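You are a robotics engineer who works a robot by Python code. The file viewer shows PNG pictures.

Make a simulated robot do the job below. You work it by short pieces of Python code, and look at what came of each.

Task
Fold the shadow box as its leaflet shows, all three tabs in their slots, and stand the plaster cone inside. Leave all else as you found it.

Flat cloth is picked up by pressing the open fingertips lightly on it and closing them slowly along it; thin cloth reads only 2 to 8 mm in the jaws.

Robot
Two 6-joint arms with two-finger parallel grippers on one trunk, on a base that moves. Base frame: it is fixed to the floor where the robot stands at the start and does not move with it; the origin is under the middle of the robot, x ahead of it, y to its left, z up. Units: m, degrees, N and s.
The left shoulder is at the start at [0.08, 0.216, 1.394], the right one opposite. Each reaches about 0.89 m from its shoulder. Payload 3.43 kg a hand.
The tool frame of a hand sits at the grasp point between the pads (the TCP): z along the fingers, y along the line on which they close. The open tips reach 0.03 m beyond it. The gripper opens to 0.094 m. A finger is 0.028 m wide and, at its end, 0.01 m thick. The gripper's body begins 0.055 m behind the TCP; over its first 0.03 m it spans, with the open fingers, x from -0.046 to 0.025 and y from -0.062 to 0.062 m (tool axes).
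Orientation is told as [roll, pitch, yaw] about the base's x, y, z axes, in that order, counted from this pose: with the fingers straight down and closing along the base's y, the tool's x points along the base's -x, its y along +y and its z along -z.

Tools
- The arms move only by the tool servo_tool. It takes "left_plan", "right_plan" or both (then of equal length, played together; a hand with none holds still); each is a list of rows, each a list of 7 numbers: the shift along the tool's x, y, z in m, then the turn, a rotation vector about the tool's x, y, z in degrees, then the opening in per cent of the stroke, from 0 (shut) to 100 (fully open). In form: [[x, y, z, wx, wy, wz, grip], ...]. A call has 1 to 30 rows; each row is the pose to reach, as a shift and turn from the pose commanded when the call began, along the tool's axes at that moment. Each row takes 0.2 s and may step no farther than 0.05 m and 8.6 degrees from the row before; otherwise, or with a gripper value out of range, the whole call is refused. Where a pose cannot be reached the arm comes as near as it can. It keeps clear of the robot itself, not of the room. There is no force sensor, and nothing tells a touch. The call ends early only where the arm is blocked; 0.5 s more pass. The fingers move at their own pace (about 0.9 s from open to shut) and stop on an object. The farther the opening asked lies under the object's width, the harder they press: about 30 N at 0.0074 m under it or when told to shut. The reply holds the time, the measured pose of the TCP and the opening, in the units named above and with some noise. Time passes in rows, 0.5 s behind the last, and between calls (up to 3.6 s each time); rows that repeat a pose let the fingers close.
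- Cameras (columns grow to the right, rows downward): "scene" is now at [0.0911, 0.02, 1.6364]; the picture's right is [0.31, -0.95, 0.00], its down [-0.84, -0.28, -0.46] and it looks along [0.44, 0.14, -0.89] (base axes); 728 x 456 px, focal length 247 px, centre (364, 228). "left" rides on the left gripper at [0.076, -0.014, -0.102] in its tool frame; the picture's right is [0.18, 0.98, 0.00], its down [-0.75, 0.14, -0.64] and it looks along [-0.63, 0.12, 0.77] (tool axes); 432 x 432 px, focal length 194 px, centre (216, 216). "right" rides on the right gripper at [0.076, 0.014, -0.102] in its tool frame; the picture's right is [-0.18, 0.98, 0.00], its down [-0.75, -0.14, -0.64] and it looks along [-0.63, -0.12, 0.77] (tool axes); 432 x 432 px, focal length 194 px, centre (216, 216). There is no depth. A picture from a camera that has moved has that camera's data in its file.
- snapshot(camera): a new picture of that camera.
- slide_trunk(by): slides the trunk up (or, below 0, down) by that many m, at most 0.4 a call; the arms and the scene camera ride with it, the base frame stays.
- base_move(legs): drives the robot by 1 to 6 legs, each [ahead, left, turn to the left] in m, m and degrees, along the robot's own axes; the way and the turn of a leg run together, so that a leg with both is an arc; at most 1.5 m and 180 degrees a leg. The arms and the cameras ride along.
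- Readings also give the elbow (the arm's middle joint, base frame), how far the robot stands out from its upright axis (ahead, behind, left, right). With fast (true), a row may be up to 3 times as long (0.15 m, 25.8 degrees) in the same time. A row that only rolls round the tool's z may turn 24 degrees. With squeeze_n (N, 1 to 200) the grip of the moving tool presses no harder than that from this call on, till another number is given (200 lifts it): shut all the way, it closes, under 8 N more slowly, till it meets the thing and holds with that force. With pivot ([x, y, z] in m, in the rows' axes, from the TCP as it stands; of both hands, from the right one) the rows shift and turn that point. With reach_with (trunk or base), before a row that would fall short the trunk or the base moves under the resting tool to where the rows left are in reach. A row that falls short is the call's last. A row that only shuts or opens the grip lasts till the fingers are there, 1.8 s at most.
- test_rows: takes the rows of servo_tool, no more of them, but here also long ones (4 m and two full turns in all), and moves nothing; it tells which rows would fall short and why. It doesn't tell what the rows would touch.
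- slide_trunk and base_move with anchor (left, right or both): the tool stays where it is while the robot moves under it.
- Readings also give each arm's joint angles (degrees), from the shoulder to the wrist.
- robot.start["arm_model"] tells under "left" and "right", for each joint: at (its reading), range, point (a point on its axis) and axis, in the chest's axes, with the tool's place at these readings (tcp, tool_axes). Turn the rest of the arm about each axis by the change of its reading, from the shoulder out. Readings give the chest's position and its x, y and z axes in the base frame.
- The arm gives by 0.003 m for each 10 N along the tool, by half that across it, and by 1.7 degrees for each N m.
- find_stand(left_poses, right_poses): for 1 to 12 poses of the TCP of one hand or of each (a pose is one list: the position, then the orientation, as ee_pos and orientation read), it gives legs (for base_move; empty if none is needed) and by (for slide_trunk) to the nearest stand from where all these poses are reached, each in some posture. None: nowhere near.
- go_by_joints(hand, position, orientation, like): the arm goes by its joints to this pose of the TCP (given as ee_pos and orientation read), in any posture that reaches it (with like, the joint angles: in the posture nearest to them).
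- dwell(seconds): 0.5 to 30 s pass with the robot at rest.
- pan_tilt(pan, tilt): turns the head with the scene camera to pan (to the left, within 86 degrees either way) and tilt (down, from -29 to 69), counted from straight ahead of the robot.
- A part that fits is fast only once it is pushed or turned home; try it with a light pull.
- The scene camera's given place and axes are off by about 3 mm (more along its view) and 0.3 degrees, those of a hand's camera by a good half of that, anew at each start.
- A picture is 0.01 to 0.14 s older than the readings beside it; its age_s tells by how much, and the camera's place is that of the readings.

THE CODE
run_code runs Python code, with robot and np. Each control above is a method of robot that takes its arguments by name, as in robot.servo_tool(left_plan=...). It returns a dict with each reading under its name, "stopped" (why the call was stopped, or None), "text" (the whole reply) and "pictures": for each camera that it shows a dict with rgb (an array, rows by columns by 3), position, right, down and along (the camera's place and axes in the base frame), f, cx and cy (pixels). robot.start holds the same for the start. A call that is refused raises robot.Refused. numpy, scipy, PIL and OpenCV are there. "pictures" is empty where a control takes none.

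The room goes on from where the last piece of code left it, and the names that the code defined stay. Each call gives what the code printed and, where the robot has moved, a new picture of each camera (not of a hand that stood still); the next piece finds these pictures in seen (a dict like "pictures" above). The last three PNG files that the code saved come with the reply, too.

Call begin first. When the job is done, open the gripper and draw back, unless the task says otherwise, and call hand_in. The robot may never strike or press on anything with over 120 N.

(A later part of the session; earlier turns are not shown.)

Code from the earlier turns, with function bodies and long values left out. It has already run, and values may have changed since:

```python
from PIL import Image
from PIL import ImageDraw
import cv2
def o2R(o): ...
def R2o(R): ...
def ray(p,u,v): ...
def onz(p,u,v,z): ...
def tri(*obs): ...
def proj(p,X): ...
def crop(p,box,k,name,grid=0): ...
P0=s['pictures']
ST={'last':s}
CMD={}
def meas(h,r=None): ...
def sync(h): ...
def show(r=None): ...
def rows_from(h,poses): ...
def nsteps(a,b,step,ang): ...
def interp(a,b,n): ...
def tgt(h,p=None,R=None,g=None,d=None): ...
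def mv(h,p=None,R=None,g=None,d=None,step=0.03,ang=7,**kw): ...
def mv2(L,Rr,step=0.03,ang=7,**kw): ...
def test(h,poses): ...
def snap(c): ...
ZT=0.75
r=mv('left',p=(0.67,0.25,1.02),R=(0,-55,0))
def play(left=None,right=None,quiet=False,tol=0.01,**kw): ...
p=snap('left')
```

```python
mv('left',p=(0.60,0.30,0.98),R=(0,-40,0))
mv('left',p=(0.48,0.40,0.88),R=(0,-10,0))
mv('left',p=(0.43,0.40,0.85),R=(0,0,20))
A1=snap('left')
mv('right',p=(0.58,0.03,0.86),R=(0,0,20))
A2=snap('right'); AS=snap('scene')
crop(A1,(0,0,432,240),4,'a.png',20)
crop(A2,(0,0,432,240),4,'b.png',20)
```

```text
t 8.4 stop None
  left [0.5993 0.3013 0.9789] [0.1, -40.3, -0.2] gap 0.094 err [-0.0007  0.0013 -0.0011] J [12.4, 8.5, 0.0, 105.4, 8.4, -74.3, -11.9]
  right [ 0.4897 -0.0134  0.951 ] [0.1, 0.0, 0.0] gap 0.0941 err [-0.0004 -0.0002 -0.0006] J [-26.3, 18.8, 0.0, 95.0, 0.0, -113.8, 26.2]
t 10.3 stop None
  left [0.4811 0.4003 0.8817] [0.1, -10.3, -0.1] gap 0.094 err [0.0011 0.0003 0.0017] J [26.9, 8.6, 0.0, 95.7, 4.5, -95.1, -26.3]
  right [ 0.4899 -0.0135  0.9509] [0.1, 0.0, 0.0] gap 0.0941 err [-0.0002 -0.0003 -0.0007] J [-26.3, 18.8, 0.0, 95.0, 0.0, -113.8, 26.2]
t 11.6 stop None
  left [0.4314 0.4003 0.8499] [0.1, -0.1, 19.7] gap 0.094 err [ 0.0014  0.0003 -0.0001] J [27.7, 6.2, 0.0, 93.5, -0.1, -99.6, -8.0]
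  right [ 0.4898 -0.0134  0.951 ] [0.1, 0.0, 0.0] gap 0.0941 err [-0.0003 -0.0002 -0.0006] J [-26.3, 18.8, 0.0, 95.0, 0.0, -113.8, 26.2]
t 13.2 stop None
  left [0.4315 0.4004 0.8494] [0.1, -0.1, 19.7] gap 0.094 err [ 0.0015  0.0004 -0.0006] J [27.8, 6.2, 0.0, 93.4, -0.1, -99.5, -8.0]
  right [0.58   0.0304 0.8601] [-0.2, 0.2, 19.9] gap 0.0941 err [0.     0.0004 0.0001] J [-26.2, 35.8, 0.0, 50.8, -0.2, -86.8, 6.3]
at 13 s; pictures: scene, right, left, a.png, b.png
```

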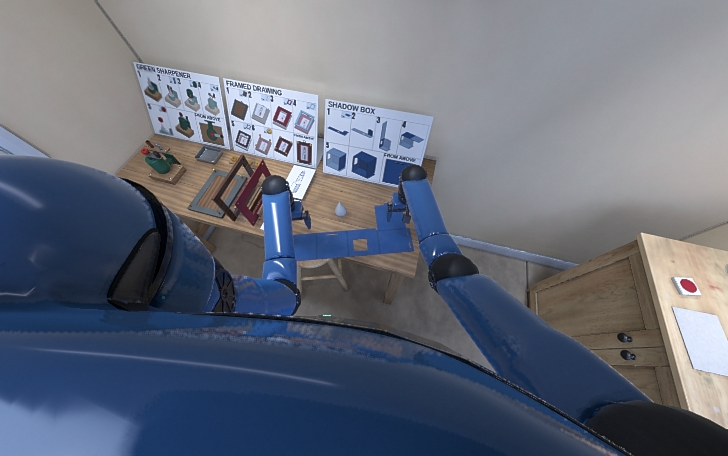

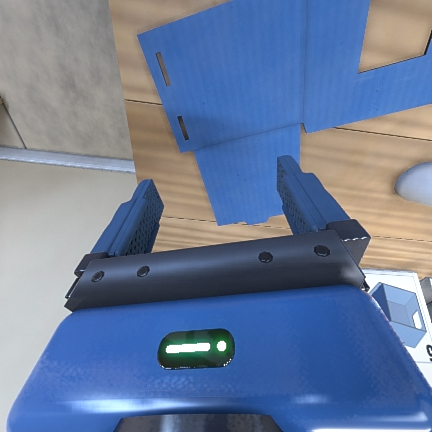

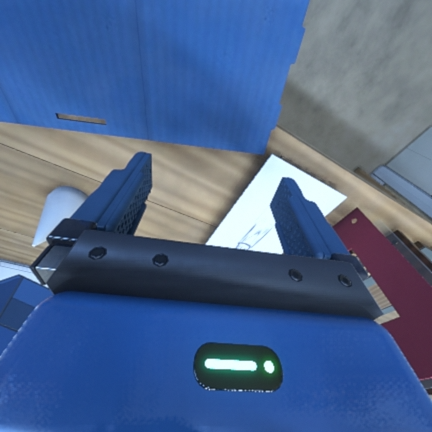

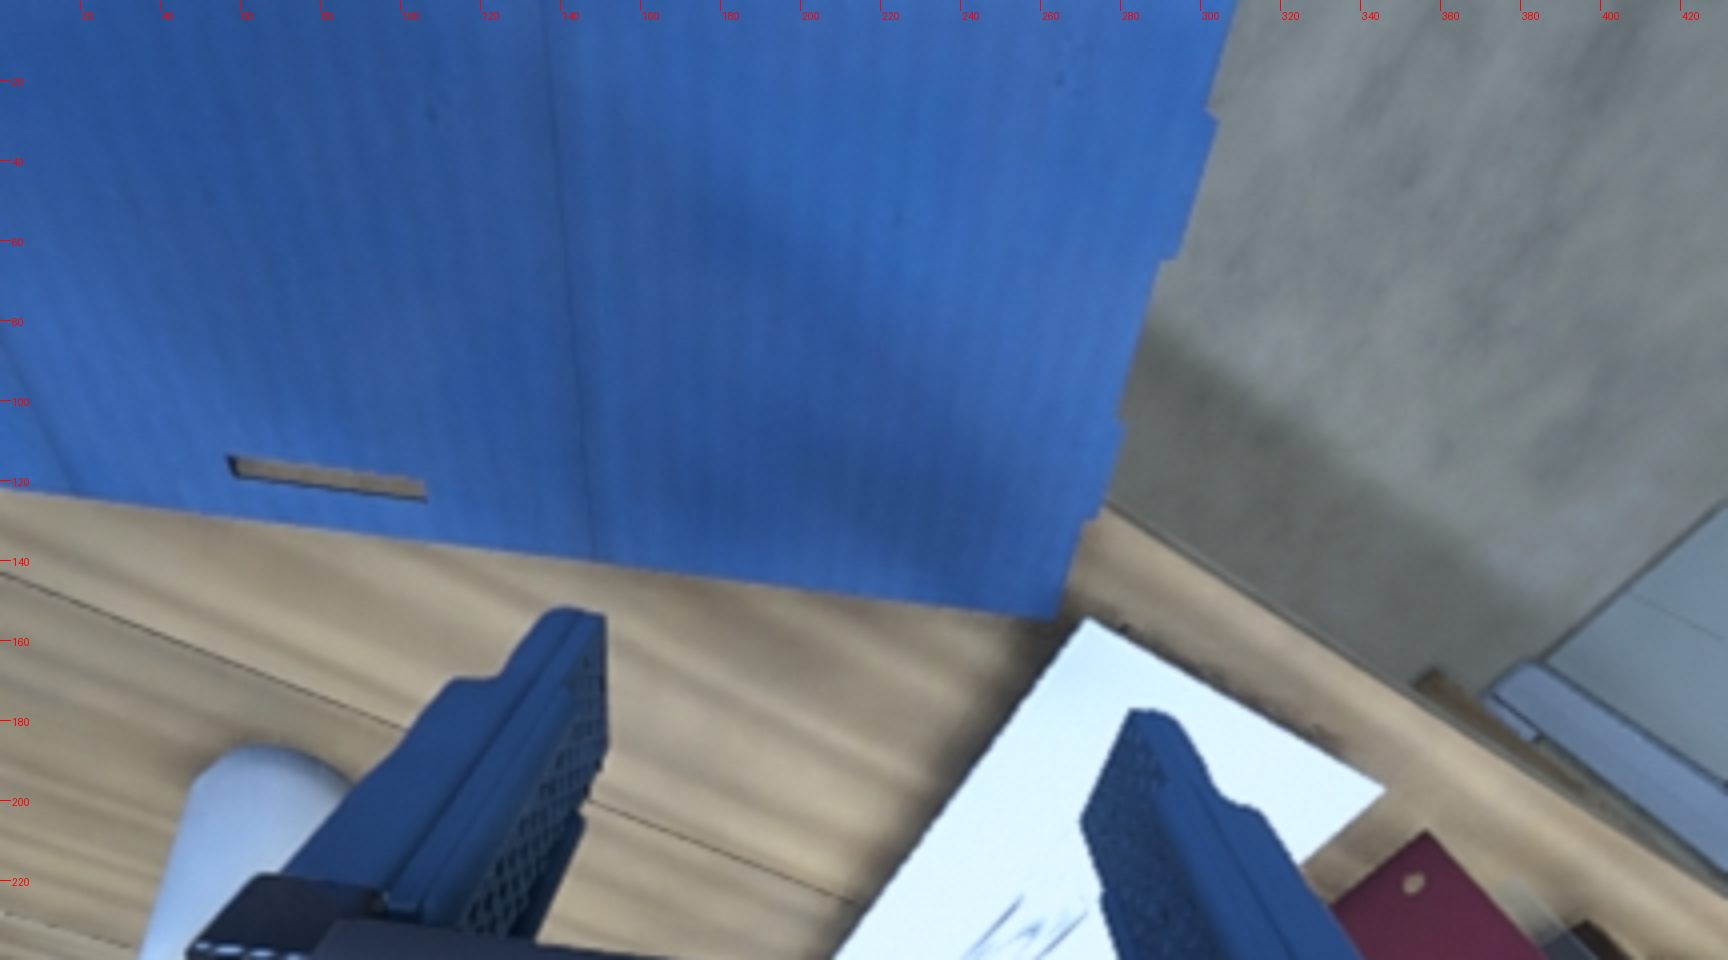

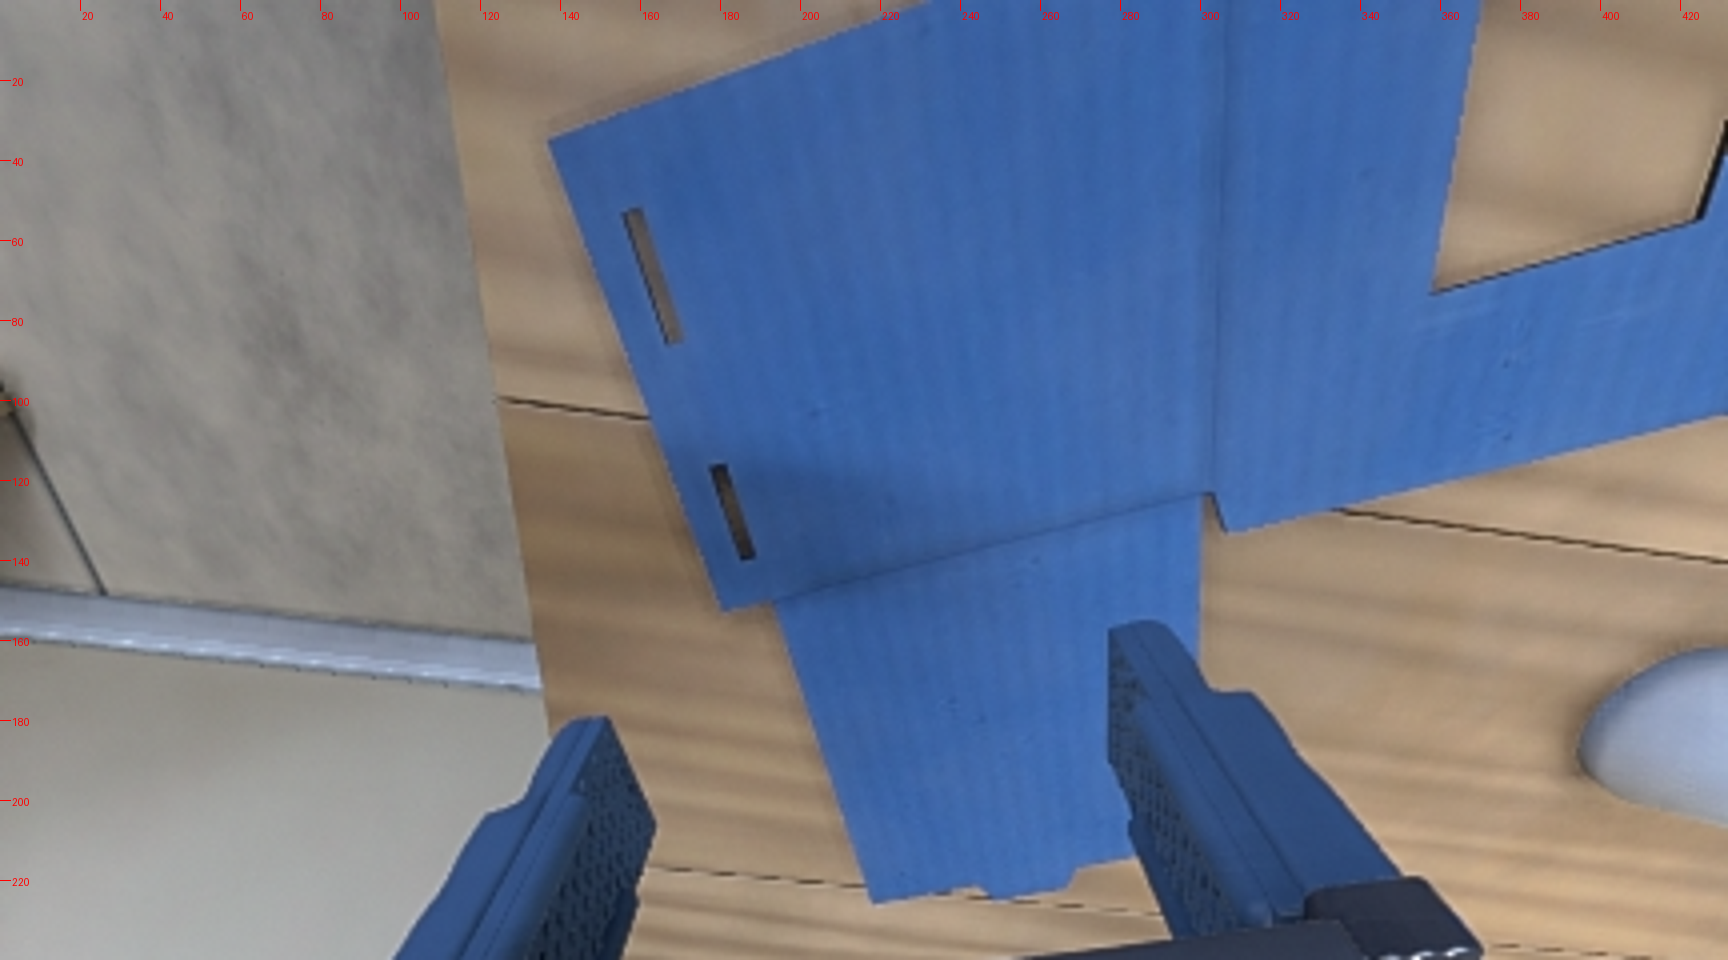

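```python
PR=P0['right'];PL=P0['left']
def c4(x,y,ox=0,oy=0): return (x/4+ox,y/4+oy)
print('floor FR',tri((PR,*c4(221,541,140)),(A2,*c4(548,142))))
print('floor BR',tri((PR,*c4(358,733,140)),(A2,*c4(723,611))))
print('back root R',tri((PR,*c4(387,719,140)),(A2,*c4(776,601))))
print('back root L',tri((PR,*c4(643,572,140)),(A2,*c4(1202,493))))
print('wall corner',tri((PR,*c4(669,586,140)),(A2,*c4(1227,533)),(PL,*c4(38,494))))
print('back tip R',tri((PR,*c4(498,883,140)),(A2,*c4(873,903))))
print('win1',tri((PR,*c4(750,422,140)),(A2,*c4(1432,294)),(PL,*c4(30,312))))
print('win2',tri((PR,*c4(918,320,140)),(A2,*c4(1703,219)),(PL,*c4(180,262))))
print('slot1',tri((PL,*c4(434,341)),(A1,*c4(233,476))))
print('slot2',tri((PL,*c4(570,302)),(A1,*c4(428,502))))
print('crease2',tri((PL,*c4(343,406)),(A1,*c4(78,497))))
print('crease3',tri((PL,*c4(707,305)),(A1,*c4(596,562))))
print('end',tri((PL,*c4(1120,192)),(A1,*c4(1058,619))))
print('paper',tri((PL,*c4(1143,147)),(A1,*c4(1087,617))))
print('table crack',tri((PR,*c4(209,664,140)),(A2,*c4(497,399))))
```

```text
floor FR (array([ 0.5025, -0.0495,  0.7433]), [0.0007, 0.0007])
floor BR (array([ 0.5989, -0.0093,  0.7393]), [0.0006, 0.0006])
back root R (array([0.5937, 0.0053, 0.7392]), [0.0001, 0.0001])
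back root L (array([0.5442, 0.1129, 0.7447]), [0.0005, 0.0005])
wall corner (array([0.549 , 0.1202, 0.7523]), [0.0007, 0.002, 0.0013])
back tip R (array([0.8817, 0.0842, 0.5469]), [0.0005, 0.0005])
win1 (array([0.4947, 0.1418, 0.7516]), [0.0003, 0.0018, 0.0019])
win2 (array([0.474 , 0.1897, 0.7515]), [0.0006, 0.0018, 0.0021])
slot1 (array([0.478 , 0.2584, 0.7529]), [0.0, 0.0])
slot2 (array([0.4605, 0.2992, 0.7539]), [0.0002, 0.0002])
crease2 (array([0.5008, 0.2279, 0.754 ]), [0.0002, 0.0002])
crease3 (array([0.4539, 0.3382, 0.7545]), [0.0004, 0.0004])
end (array([0.4082, 0.4473, 0.7522]), [0.0002, 0.0002])
paper (array([0.4002, 0.4453, 0.7698]), [0.0002, 0.0002])
table crack (array([ 0.5535, -0.0685,  0.7381]), [0.0006, 0.0006])
at 13 s; pictures: none, as the robot has not moved
```

```python
def ortho(p,O,e1,e2,r1,r2,res,grid=0.02,name=None,lines=False):
    # picture columns along e1, rows along -e2
    O,e1,e2=map(lambda a:np.array(a,float),(O,e1,e2))
    a=np.arange(r1[0],r1[1],res);b=np.arange(r2[1],r2[0],-res)
    Aa,Bb=np.meshgrid(a,b)
    X=O+Aa[...,None]*e1+Bb[...,None]*e2
    uv=proj(p,X)-0.5
    uv[((X-p['position'])@p['along'])<0.01]=-100
    im=cv2.remap(p['rgb'],uv[...,0].astype('f'),uv[...,1].astype('f'),cv2.INTER_CUBIC)
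    im=Image.fromarray(im);d=ImageDraw.Draw(im)
    if grid:
        for g in np.arange(np.ceil(r1[0]/grid)*grid,r1[1],grid):
            x=(g-r1[0])/res;d.line([(x,0),(x,im.size[1] if lines else 8)],fill='red');d.text((x+2,8),'%d'%round(g*1000),fill='yellow')
        for g in np.arange(np.ceil(r2[0]/grid)*grid,r2[1],grid):
            y=(r2[1]-g)/res;d.line([(0,y),(im.size[0] if lines else 8,y)],fill='red');d.text((10,y-4),'%d'%round(g*1000),fill='yellow')
    if name: im.save(name)
    return im
def vstack(ims,name):
    W=max(i.size[0] for i in ims);H=sum(i.size[1] for i in ims);o=Image.new('RGB',(W,H));y=0
    for i in ims:o.paste(i,(0,y));y+=i.size[1]
    o.save(name)
def hstack(ims,name):
    W=sum(i.size[0] for i in ims);H=max(i.size[1] for i in ims);o=Image.new('RGB',(W,H));x=0
    for i in ims:o.paste(i,(x,0));x+=i.size[0]
    o.save(name)
ZC=0.753
O=onz(A2,*c4(548,142),ZC);print(O,onz(PR,*c4(221,541,140),ZC))
th=np.radians(22.9);U=np.array([-np.sin(th),np.cos(th),0]);V=np.array([np.cos(th),np.sin(th),0])
for nm,p,pts in (('A2',A2,[(548,142),(723,611),(776,601),(1202,493),(1227,533),(873,903),(622,212),(641,207),(667,346),(683,342),(709,466),(726,463),(740,561),(755,558),(978,886),(992,900),(1065,889),(1074,871),(1226,5),(1432,294),(1703,219)]),
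                 ('A1',A1,[(78,497),(227,455),(233,476),(424,481),(428,502),(596,562),(543,5),(1058,619),(1084,520),(1099,519),(1127,422),(1116,418),(1161,262),(1177,259),(1220,120),(1207,110)]),
                 ('PL',PL,[(38,494),(343,406),(707,305),(1120,192),(246,760),(175,776),(174,793),(120,806),(100,794),(180,262),(25,13)])):
    print(nm)
    for q in pts:
        X=onz(p,*c4(*q),ZC)-O;print('  ',q,round(X@U*1000,1),round(X@V*1000,1))
vstack([ortho(p,(0,0,ZT),(0,-1,0),(1,0,0),(-0.55,0.12),(0.28,0.76),0.0007,0.05) for p in (AS,PR)],'a.png')
```

```text
[ 0.5028 -0.0472  0.753 ] [ 0.4993 -0.0474  0.753 ]
A2
   (548, 142) 0.0 0.0
   (723, 611) 0.8 98.7
   (776, 601) 16.0 99.4
   (1202, 493) 129.0 98.0
   (1227, 533) 135.7 109.5
   (873, 903) 16.3 215.6
   (622, 212) 9.8 13.4
   (641, 207) 14.0 13.6
   (667, 346) 9.8 37.4
   (683, 342) 13.6 37.5
   (709, 466) 10.1 63.1
   (726, 463) 14.5 63.4
   (740, 561) 9.9 86.8
   (755, 558) 14.1 87.0
   (978, 886) 55.2 216.2
   (992, 900) 59.2 224.2
   (1065, 889) 85.6 224.9
   (1074, 871) 89.4 217.0
   (1226, 5) 130.3 12.4
   (1432, 294) 176.4 67.7
   (1703, 219) 228.4 67.2
A1
   (78, 497) 253.1 105.5
   (227, 455) 291.6 91.4
   (233, 476) 291.2 95.9
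   (424, 481) 335.0 91.4
   (428, 502) 334.9 96.1
   (596, 562) 373.2 105.3
   (543, 5) 372.9 10.5
   (1058, 619) 491.8 104.9
   (1084, 520) 491.0 80.1
   (1099, 519) 494.5 79.4
   (1127, 422) 494.0 58.6
   (1116, 418) 491.3 58.2
   (1161, 262) 491.0 30.4
   (1177, 259) 494.0 29.5
   (1220, 120) 494.1 9.2
   (1207, 110) 491.2 8.2
PL
   (38, 494) 137.4 106.4
   (343, 406) 253.8 105.3
   (707, 305) 374.2 105.0
   (1120, 192) 492.3 105.1
   (246, 760) 131.1 212.1
   (175, 776) 95.6 212.7
   (174, 793) 88.3 220.2
   (120, 806) 59.6 221.1
   (100, 794) 56.3 213.8
   (180, 262) 231.1 63.8
   (25, 13) 230.9 14.5
at 13 s; pictures: a.png
```

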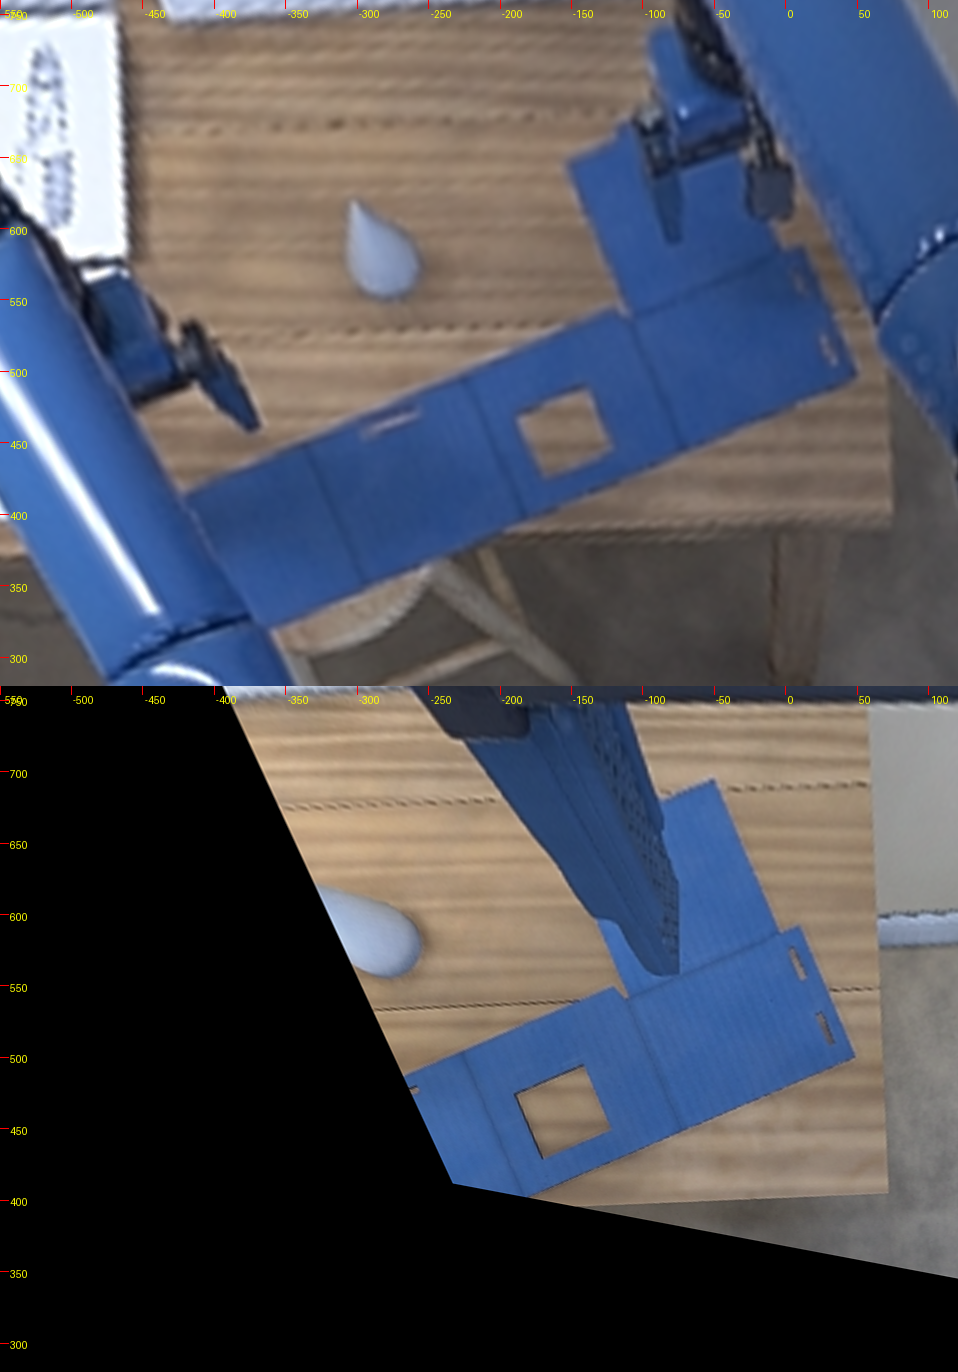

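```python
O0=np.array([0.500,-0.0475,0]);th0=22.9
def bf(O,th):
    t=np.radians(th);return np.array(O,float),np.array([-np.sin(t),np.cos(t),0]),np.array([np.cos(t),np.sin(t),0])
def bp(F,u,v,z): return np.r_[(F[0]+u*F[1]+v*F[2])[:2],z]
F0=bf(O0,th0)
mv2(tgt('left',bp(F0,.31,.07,.81),(0,0,th0),0),tgt('right',bp(F0,.07,.05,.81),(0,0,th0),0))
mv2(tgt('left',bp(F0,.31,.07,.79)),tgt('right',bp(F0,.07,.05,.79)),step=0.007)
for z in (0.787,0.785,0.783,0.782,0.781,0.780):
    r=mv2(tgt('left',bp(F0,.31,.07,z)),tgt('right',bp(F0,.07,.05,z)),quiet=True)
    print(z,r['left_ee_pos'],r['right_ee_pos'])
```

```text
t 14.6 stop None
  left [0.4451 0.2651 0.8095] [0.4, -0.1, 22.8] gap 0.0001 err [ 0.0012 -0.0002 -0.0005] J [7.7, 1.9, 0.0, 91.6, -0.4, -93.6, 15.0]
  right [0.5177 0.0352 0.808 ] [-0.4, 0.1, 22.7] gap 0.0001 err [-0.0011 -0.0012 -0.002 ] J [-30.0, 26.4, 0.0, 57.3, -0.3, -83.9, 7.3]
t 15.5 stop None
  left [0.446  0.2678 0.7885] [0.3, 0.1, 22.6] gap 0.0001 err [ 0.0021  0.0025 -0.0015] J [7.8, 2.3, 0.0, 87.5, -0.3, -89.8, 14.8]
  right [0.5188 0.0352 0.7886] [-0.4, 0.2, 22.7] gap 0.0001 err [-0.     -0.0012 -0.0014] J [-29.9, 27.6, 0.0, 51.7, -0.3, -79.5, 7.3]
0.787 [0.4455, 0.267, 0.7867] [0.5178, 0.0374, 0.7862]
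0.785 [0.4444, 0.2661, 0.7838] [0.5203, 0.0365, 0.7849]
0.783 [0.4433, 0.266, 0.7828] [0.5188, 0.0362, 0.783]
0.782 [0.4433, 0.266, 0.7828] [0.5188, 0.0362, 0.783]
0.781 [0.4432, 0.266, 0.7827] [0.5188, 0.0362, 0.783]
0.78 [0.4432, 0.266, 0.7827] [0.5188, 0.0362, 0.7829]
at 18 s; pictures: scene, right, left
```

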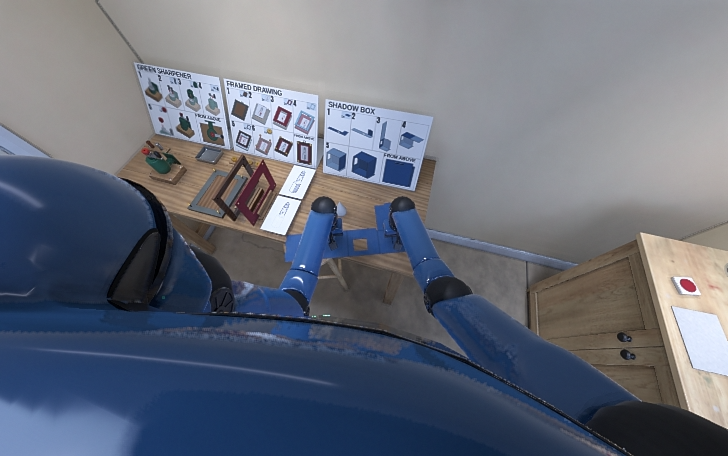

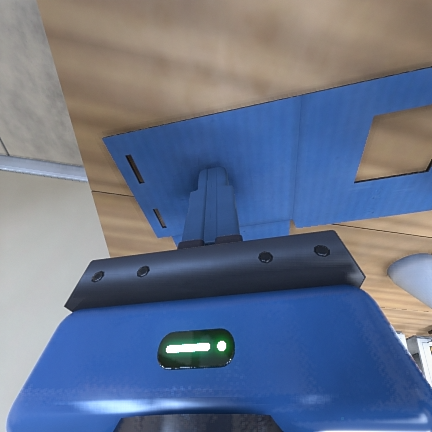

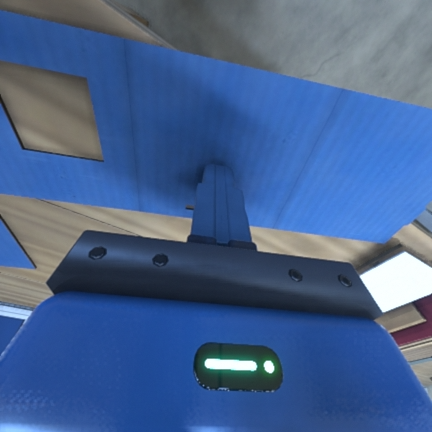

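```python
B1=dict(seen)
def drag(path,z=0.7813):
    L=[];Rr=[]
    for O_,th_ in path:
        F=bf(O_,th_);L.append((bp(F,.31,.07,z),o2R((0,0,th_)),0));Rr.append((bp(F,.07,.05,z),o2R((0,0,th_)),0))
    return play(left=L,right=Rr)
O1=O0+np.array([-0.01,-0.02,0])
O2=np.array([0.385,-0.106,0]);th2=2.2
drag([(O0+(O1-O0)*t,th0) for t in np.linspace(0,1,6)])
drag([(O1+(O2-O1)*t,th0+(th2-th0)*t) for t in np.linspace(0,0.5,11)[1:]])
```

```text
t 19.9 stop None
  left [0.4338 0.2469 0.7832] [0.4, -0.2, 22.6] gap 0.0001 err [-0.0001  0.0016  0.0019] J [4.8, 0.4, 0.0, 88.4, -0.4, -88.8, 17.8]
  right [0.5084 0.0159 0.7836] [-0.3, 0.0, 22.7] gap 0.0001 err [-0.0004 -0.0005  0.0023] J [-28.4, 24.0, 0.0, 56.3, -0.2, -80.4, 5.8]
t 22.4 stop None
  left [0.4375 0.2331 0.782 ] [0.3, 0.0, 12.5] gap 0.0001 err [-0.001   0.002   0.0007] J [2.5, 0.9, 0.0, 87.9, -0.4, -88.8, 10.0]
  right [ 0.4699 -0.0087  0.7834] [-0.1, -0.3, 12.4] gap 0.0001 err [-0.0012 -0.0011  0.0021] J [-28.1, 14.8, 0.0, 70.2, -0.1, -84.8, 15.6]
at 22 s; pictures: scene, right, left
```

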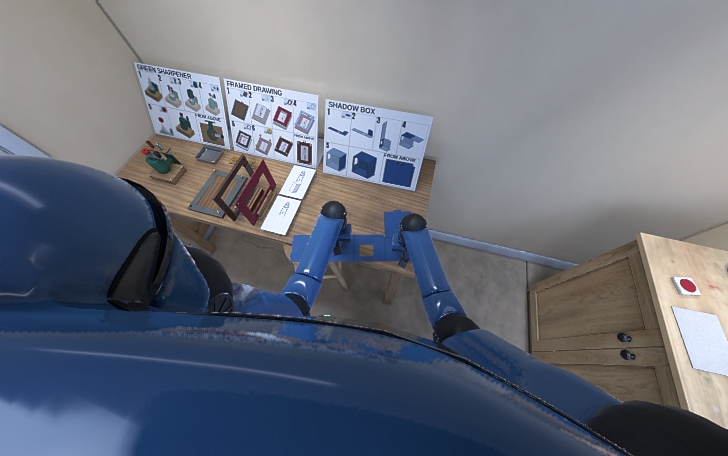

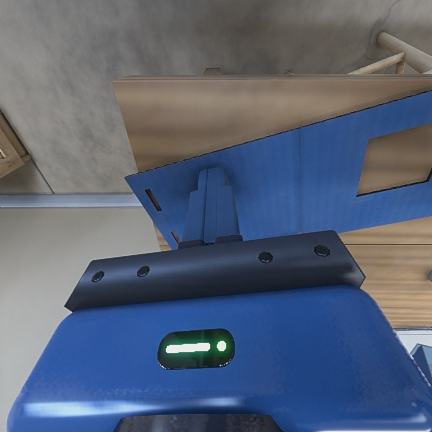

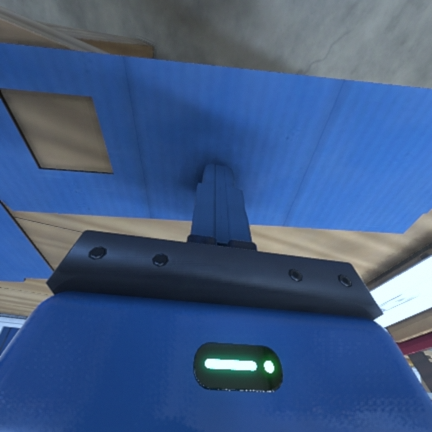

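```python
def settle(t=0.8):
    r=robot.dwell(seconds=t);ST['last']=r;return r
def fit2(obs,z=0.753):
    A=np.array([o[3] for o in obs])/1000.;Bq=np.array([onz(o[0],o[1],o[2],z)[:2] for o in obs])
    Al=np.c_[A[:,1],A[:,0]]
    a0=Al.mean(0);b0=Bq.mean(0);H=(Al-a0).T@(Bq-b0)
    t=np.arctan2(H[0,1]-H[1,0],H[0,0]+H[1,1]);M=np.array([[np.cos(t),-np.sin(t)],[np.sin(t),np.cos(t)]])
    O=b0-M@a0;print('res',((Al@M.T+O-Bq)*1000).round(1).tolist());return np.r_[O,0],np.degrees(t)
Oc,thc=fit2([(seen['right'],124,177,(0,0)),(seen['right'],357,195,(178,69)),(seen['right'],369,139,(178,18)),(seen['left'],113,173,(231,69)),(seen['left'],93,96,(231,18)),(seen['left'],419,233,(490.5,111))])
print(Oc,thc)
```

```text
res [[2.4, -0.7], [-0.6, 5.4], [-4.7, 3.1], [0.6, 3.0], [-0.5, 0.8], [2.8, -11.7]]
[ 0.4691 -0.0784  0.    ] 19.121241805740592
at 22 s; pictures: none, as the robot has not moved
```

```python
mv2(tgt('left',d=(0,0,0.06)),tgt('right',d=(0.04,0.0,0.06)));settle()
C1={c:snap(c) for c in ('left','right','scene')}
vstack([ortho(C1[c],(0,0,ZC),(0,-1,0),(1,0,0),(-0.50,0.14),(0.30,0.62),0.0006,0.05) for c in ('left','right')],'a.png')
```

```text
t 23.4 stop None
  left [0.4371 0.2324 0.8398] [0.2, -0.1, 12.5] gap 0.0001 err [-0.0014  0.0013 -0.0015] J [2.3, 0.1, 0.0, 99.1, -0.2, -99.2, 10.2]
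  right [ 0.5104 -0.0089  0.8426] [-0.1, 0.2, 12.4] gap 0.0001 err [-0.0007 -0.0013  0.0013] J [-25.8, 20.1, 0.0, 73.2, -0.1, -93.3, 13.3]
at 24 s; pictures: scene, right, left, a.png
```

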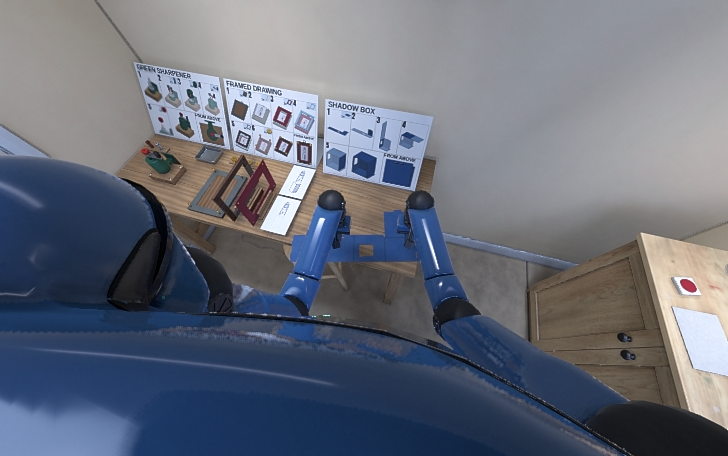

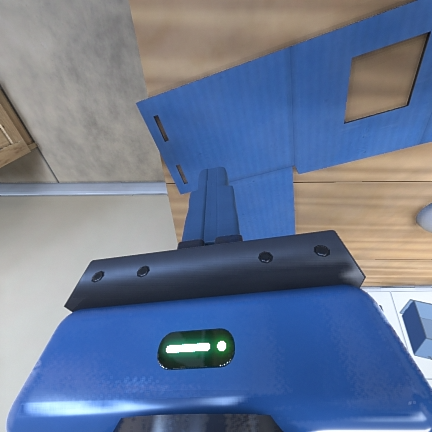

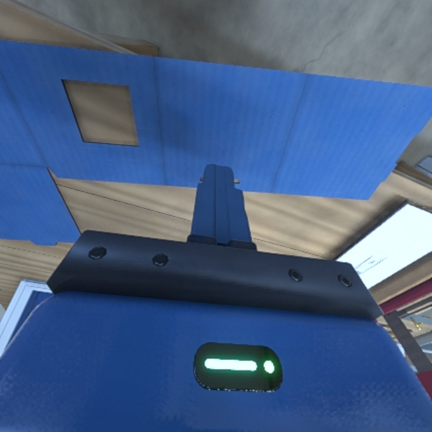

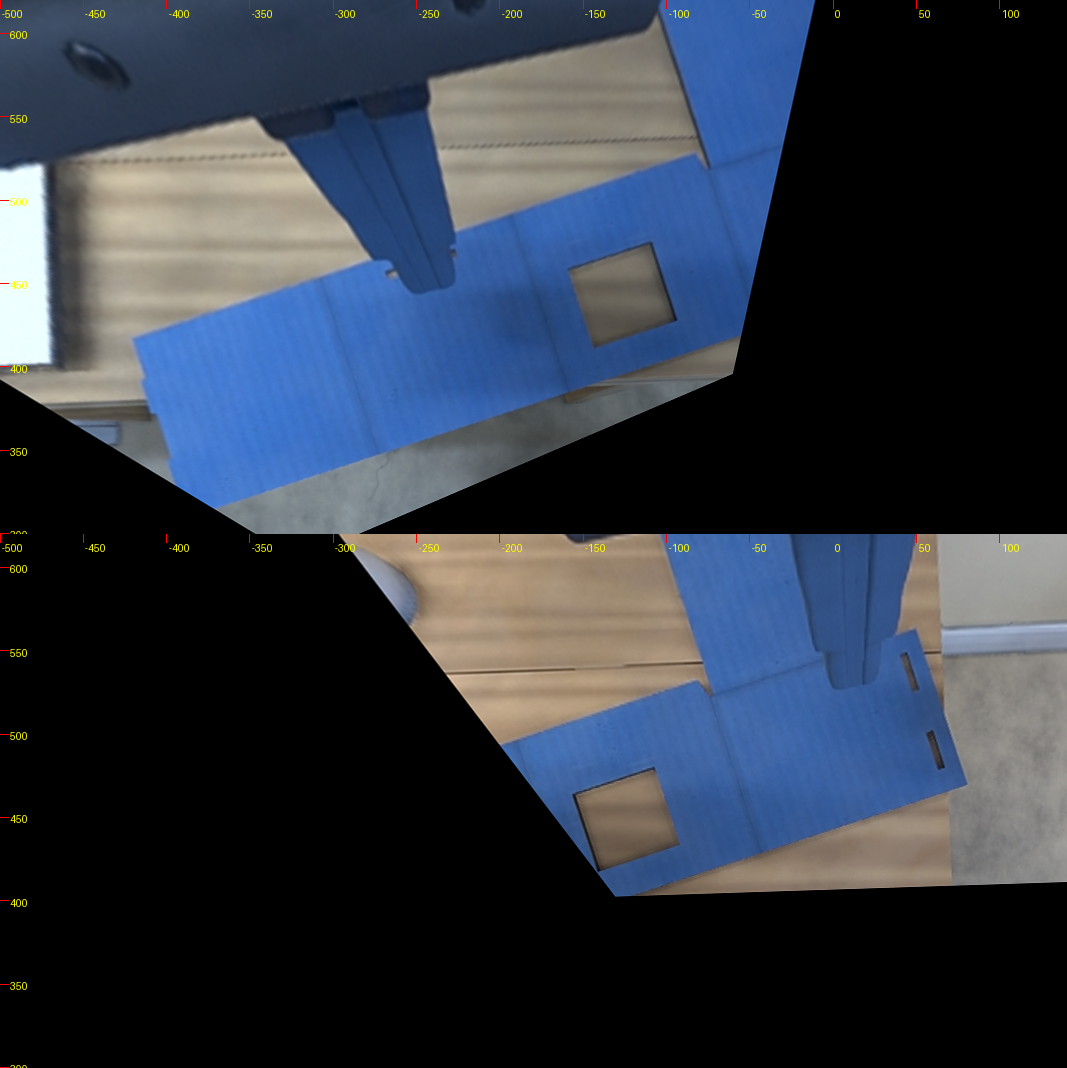

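```python
Oc=np.array([0.468,-0.080,0]);thc=18.3;F=bf(Oc,thc)
mv2(tgt('left',bp(F,.31,.07,.795),(0,0,thc)),tgt('right',bp(F,.07,.05,.795),(0,0,thc)))
mv2(tgt('left',bp(F,.31,.07,.779)),tgt('right',bp(F,.07,.05,.779)),step=0.005)
B2={c:snap(c) for c in ('left','right')}
drag([(Oc+(O2-Oc)*t,thc+(th2-thc)*t) for t in np.linspace(0,0.5,15)[1:]],z=0.779)
hstack([Image.fromarray(B2[c]['rgb']) for c in ('right','left')],'a.png')
```

```text
t 25.0 stop None
  left [0.4386 0.236  0.795 ] [0.2, 0.0, 18.3] gap 0.0001 err [ 0.0015 -0.0003  0.    ] J [3.2, 0.5, 0.0, 90.4, -0.2, -91.0, 15.1]
  right [0.4931 0.0025 0.7935] [-0.2, 0.2, 18.1] gap 0.0001 err [-0.0004  0.0003 -0.0015] J [-28.0, 19.1, 0.0, 66.1, -0.2, -85.4, 9.8]
t 26.3 stop None
  left [0.4374 0.2371 0.7829] [0.2, -0.1, 18.3] gap 0.0001 err [0.0003 0.0008 0.0039] J [3.3, 0.8, 0.0, 87.8, -0.2, -88.6, 14.9]
  right [0.493  0.0026 0.7829] [-0.2, -0.1, 18.1] gap 0.0001 err [-0.0005  0.0004  0.0039] J [-27.8, 19.9, 0.0, 62.6, -0.2, -82.6, 9.7]
t 29.5 stop None
  left [0.441  0.2272 0.7834] [0.4, -0.2, 10.0] gap 0.0001 err [0.0008 0.0027 0.0044] J [1.6, 1.1, 0.0, 87.5, -0.4, -88.5, 8.6]
  right [ 0.4638 -0.0149  0.7825] [-0.1, -0.2, 10.4] gap 0.0001 err [0.0006 0.0003 0.0035] J [-27.5, 13.5, 0.0, 71.9, 0.0, -85.2, 17.1]
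at 29 s; pictures: scene, right, left, a.png
```

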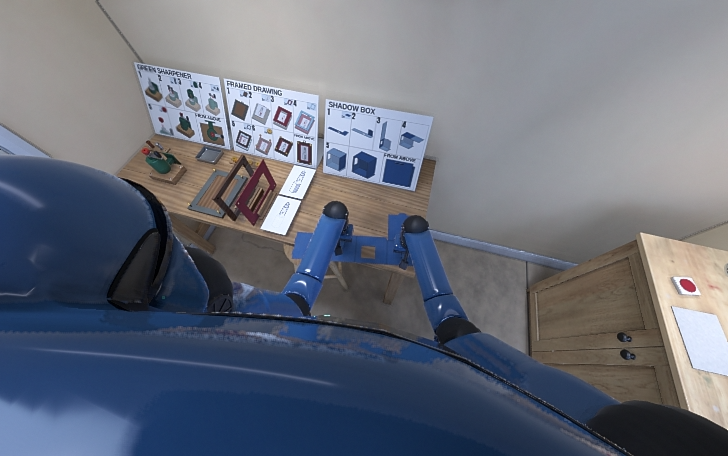

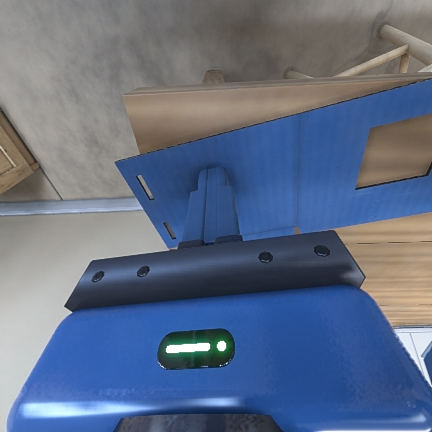

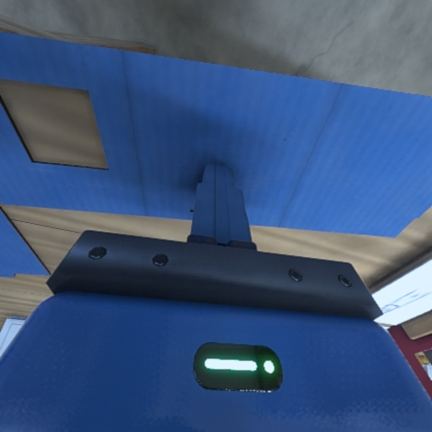

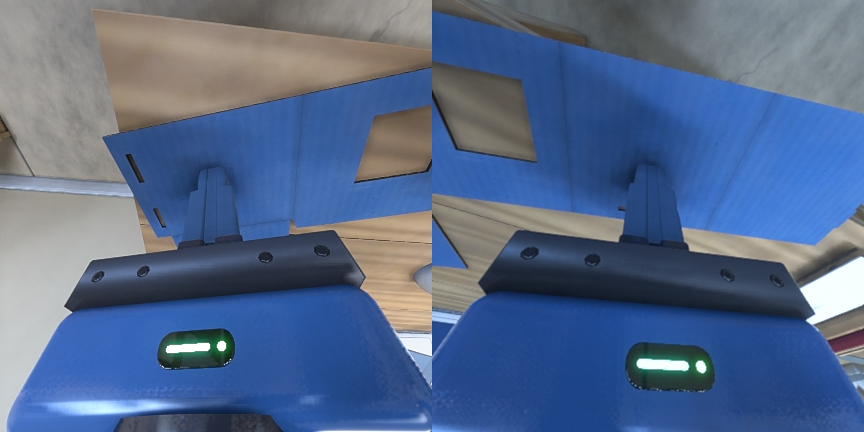

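```python
Oc,thc=fit2([(seen['right'],115,162,(0,0)),(seen['right'],355,190,(178,69)),(seen['right'],370,128,(178,18)),(seen['left'],109,169,(231,69)),(seen['left'],89,90,(231,18))])
print(Oc,thc)
def stroke(Oc,thc,On,thn,z=0.779,pl=(.31,.07),pr=(.075,.06),over=1.0):
    F=bf(Oc,thc)
    mv2(tgt('left',d=(0,0,0.014)),tgt('right',d=(0,0,0.014)),quiet=True)
    mv2(tgt('left',bp(F,*pl,.793),(0,0,thc)),tgt('right',bp(F,*pr,.793),(0,0,thc)),quiet=True)
    mv2(tgt('left',bp(F,*pl,z)),tgt('right',bp(F,*pr,z)),step=0.005,quiet=True)
    L=[];Rr=[]
    n=int(max(5,np.linalg.norm(On-Oc)/0.003))
    for t in np.linspace(0,over,n+1)[1:]:
        F=bf(Oc+(On-Oc)*t,thc+(thn-thc)*t);L.append((bp(F,*pl,z),o2R((0,0,thc+(thn-thc)*t)),0));Rr.append((bp(F,*pr,z),o2R((0,0,thc+(thn-thc)*t)),0))
    play(left=L,right=Rr)
stroke(Oc,thc,O2,th2,z=0.778)
```

```text
res [[0.8, -4.3], [-0.5, 1.8], [-3.0, 1.2], [2.2, 1.2], [0.5, 0.2]]
[ 0.4471 -0.0898  0.    ] 14.314083728080291
t 36.5 stop None
  left [0.4441 0.2089 0.7817] [0.5, 0.0, 2.3] gap 0.0001 err [0.0011 0.0024 0.0037] J [-1.4, 1.8, 0.0, 86.8, -0.5, -88.5, 3.6]
  right [ 0.4448 -0.0276  0.7829] [0.2, -0.3, 2.2] gap 0.0001 err [0.0027 0.0012 0.0049] J [-27.1, 9.3, 0.0, 77.6, 0.1, -86.5, 24.9]
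at 36 s; pictures: scene, right, left
```

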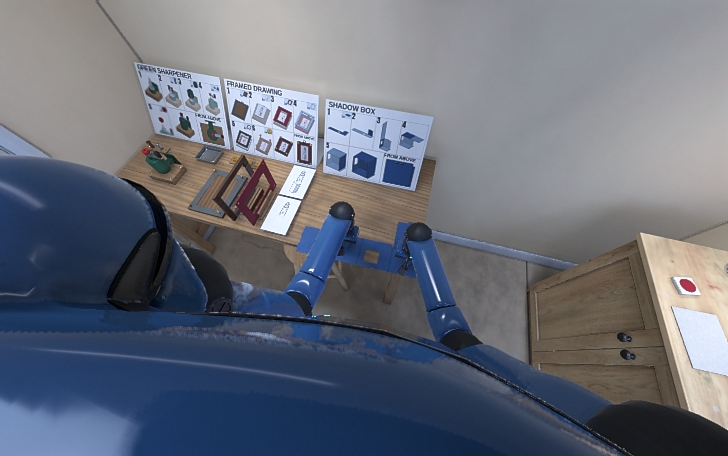

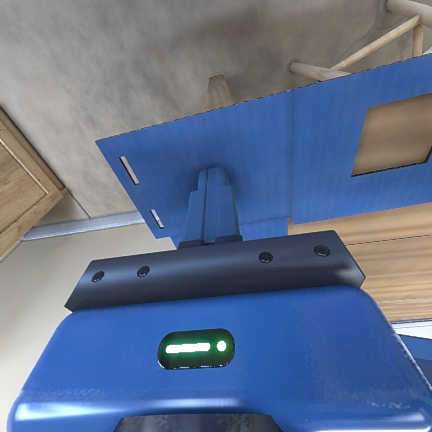

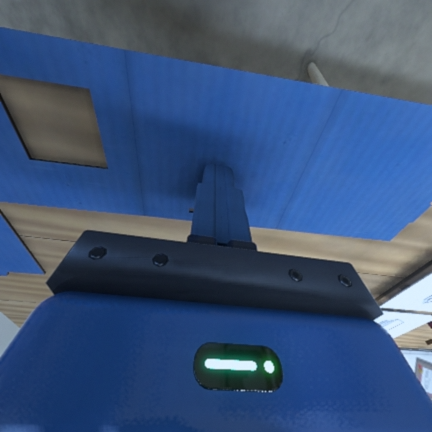

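```python
Oc,thc=fit2([(seen['right'],95.5,141.5,(0,0)),(seen['right'],352,177,(178,69)),(seen['right'],368,109,(178,18)),(seen['left'],107,168,(231,69)),(seen['left'],89,88,(231,18))])
print(Oc,thc)
stroke(Oc,thc,O2,th2,z=0.778,pl=(.31,.06),over=1.15)
mv2(tgt('left',d=(0,0,0.06)),tgt('right',d=(0.0,0.0,0.06)));settle()
C1={c:snap(c) for c in ('left','right','scene')}
vstack([ortho(C1[c],(0,0,ZC),(0,-1,0),(1,0,0),(-0.50,0.14),(0.33,0.62),0.0006,0.05) for c in ('left','right')],'a.png')
```

```text
res [[0.6, -4.0], [-0.9, 1.1], [-4.1, 0.8], [3.0, 1.6], [1.4, 0.4]]
[ 0.4009 -0.1058  0.    ] 5.291529146850281
t 40.3 stop None
  left [0.4331 0.2068 0.7824] [0.5, -0.1, 1.6] gap 0.0001 err [-0.0001  0.0012  0.0044] J [-1.5, 0.3, 0.0, 88.5, -0.4, -88.9, 3.1]
  right [ 0.4414 -0.0277  0.7821] [0.0, -0.5, 2.0] gap 0.0001 err [0.0011 0.0015 0.0041] J [-27.4, 8.7, 0.0, 78.4, -0.3, -86.7, 25.4]
t 41.3 stop None
  left [0.4334 0.2068 0.8372] [0.2, 0.2, 1.5] gap 0.0001 err [ 0.0002  0.0012 -0.0008] J [-1.6, -0.5, 0.0, 99.4, -0.2, -99.0, 3.1]
  right [ 0.44   -0.0307  0.8391] [-0.3, 0.0, 1.9] gap 0.0001 err [-0.0003 -0.0015  0.0011] J [-27.4, 7.6, 0.0, 90.1, -0.2, -97.7, 25.4]
at 42 s; pictures: scene, right, left, a.png
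```

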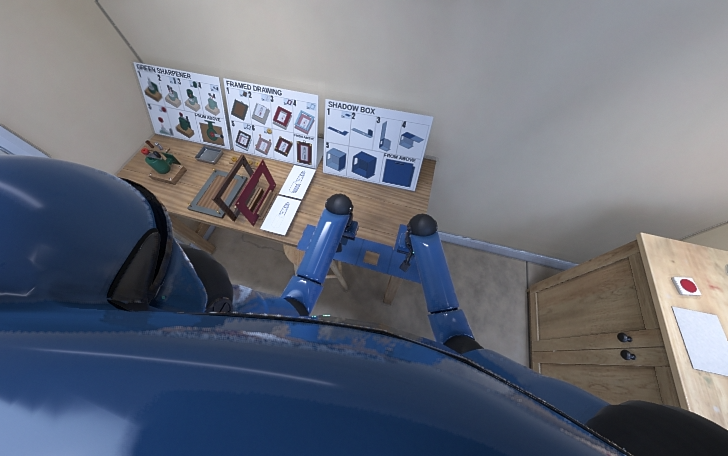

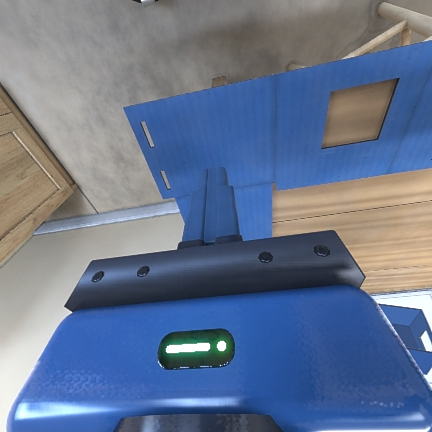

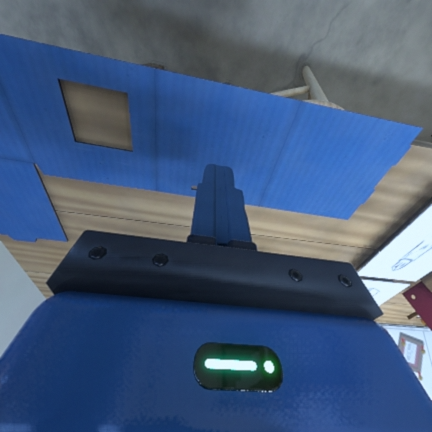

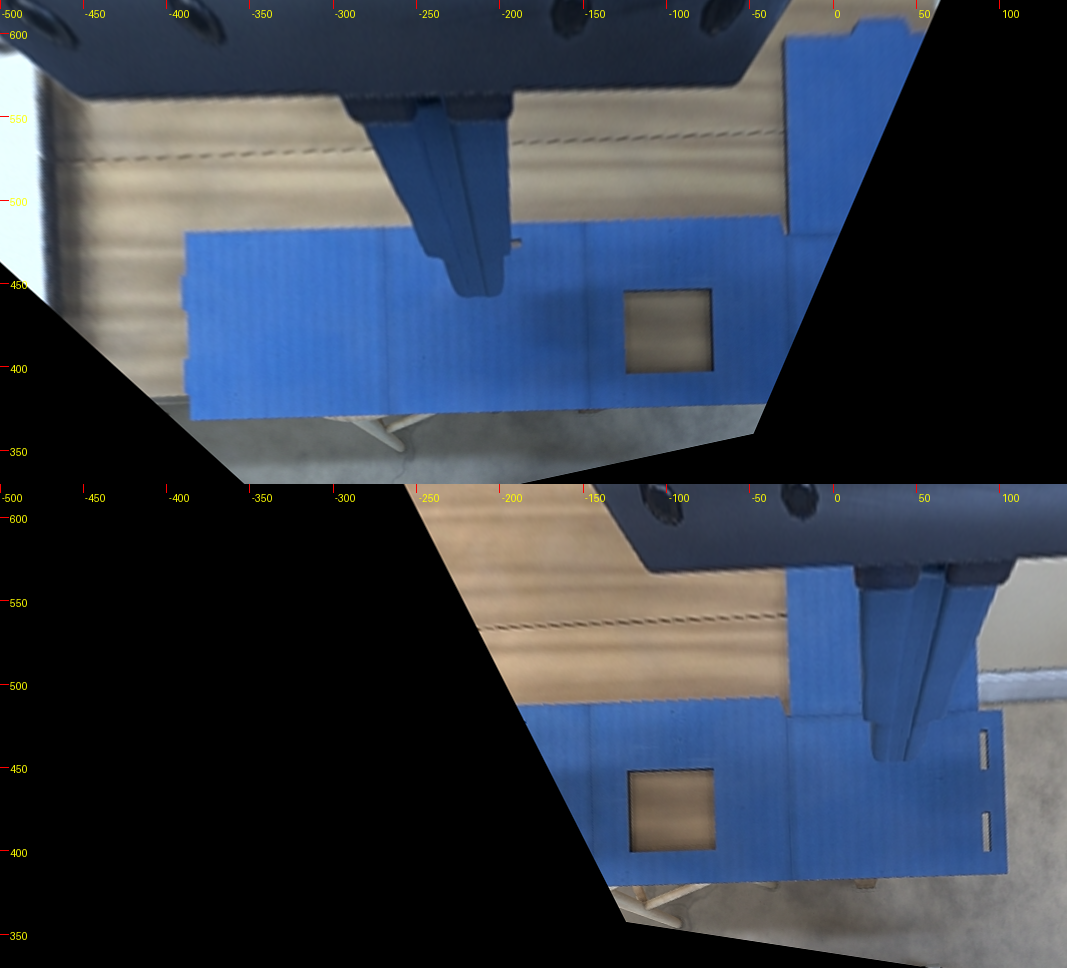

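```python
Oc=np.array([0.385,-0.104,0]);thc=1.6
ims=[]
for pan,tilt in ((-80,50),(80,50)):
    r=robot.pan_tilt(pan=pan,tilt=tilt);ST['last']=r
    p=r['pictures'].get('scene') or snap('scene');ims.append(Image.fromarray(p['rgb']))
    if pan<0: SR=p
vstack(ims,'a.png')
r=robot.pan_tilt(pan=0,tilt=55);ST['last']=r
for uv,z in (((530,290),0),((530,350),0),((641,234),0.85)): print(onz(P0['scene'],*uv,z))
```

```text
[ 0.8072 -0.8989  0.    ]
[ 0.435  -0.9043  0.    ]
[ 0.765  -0.7925  0.85  ]
at 49 s; pictures: scene, a.png
```

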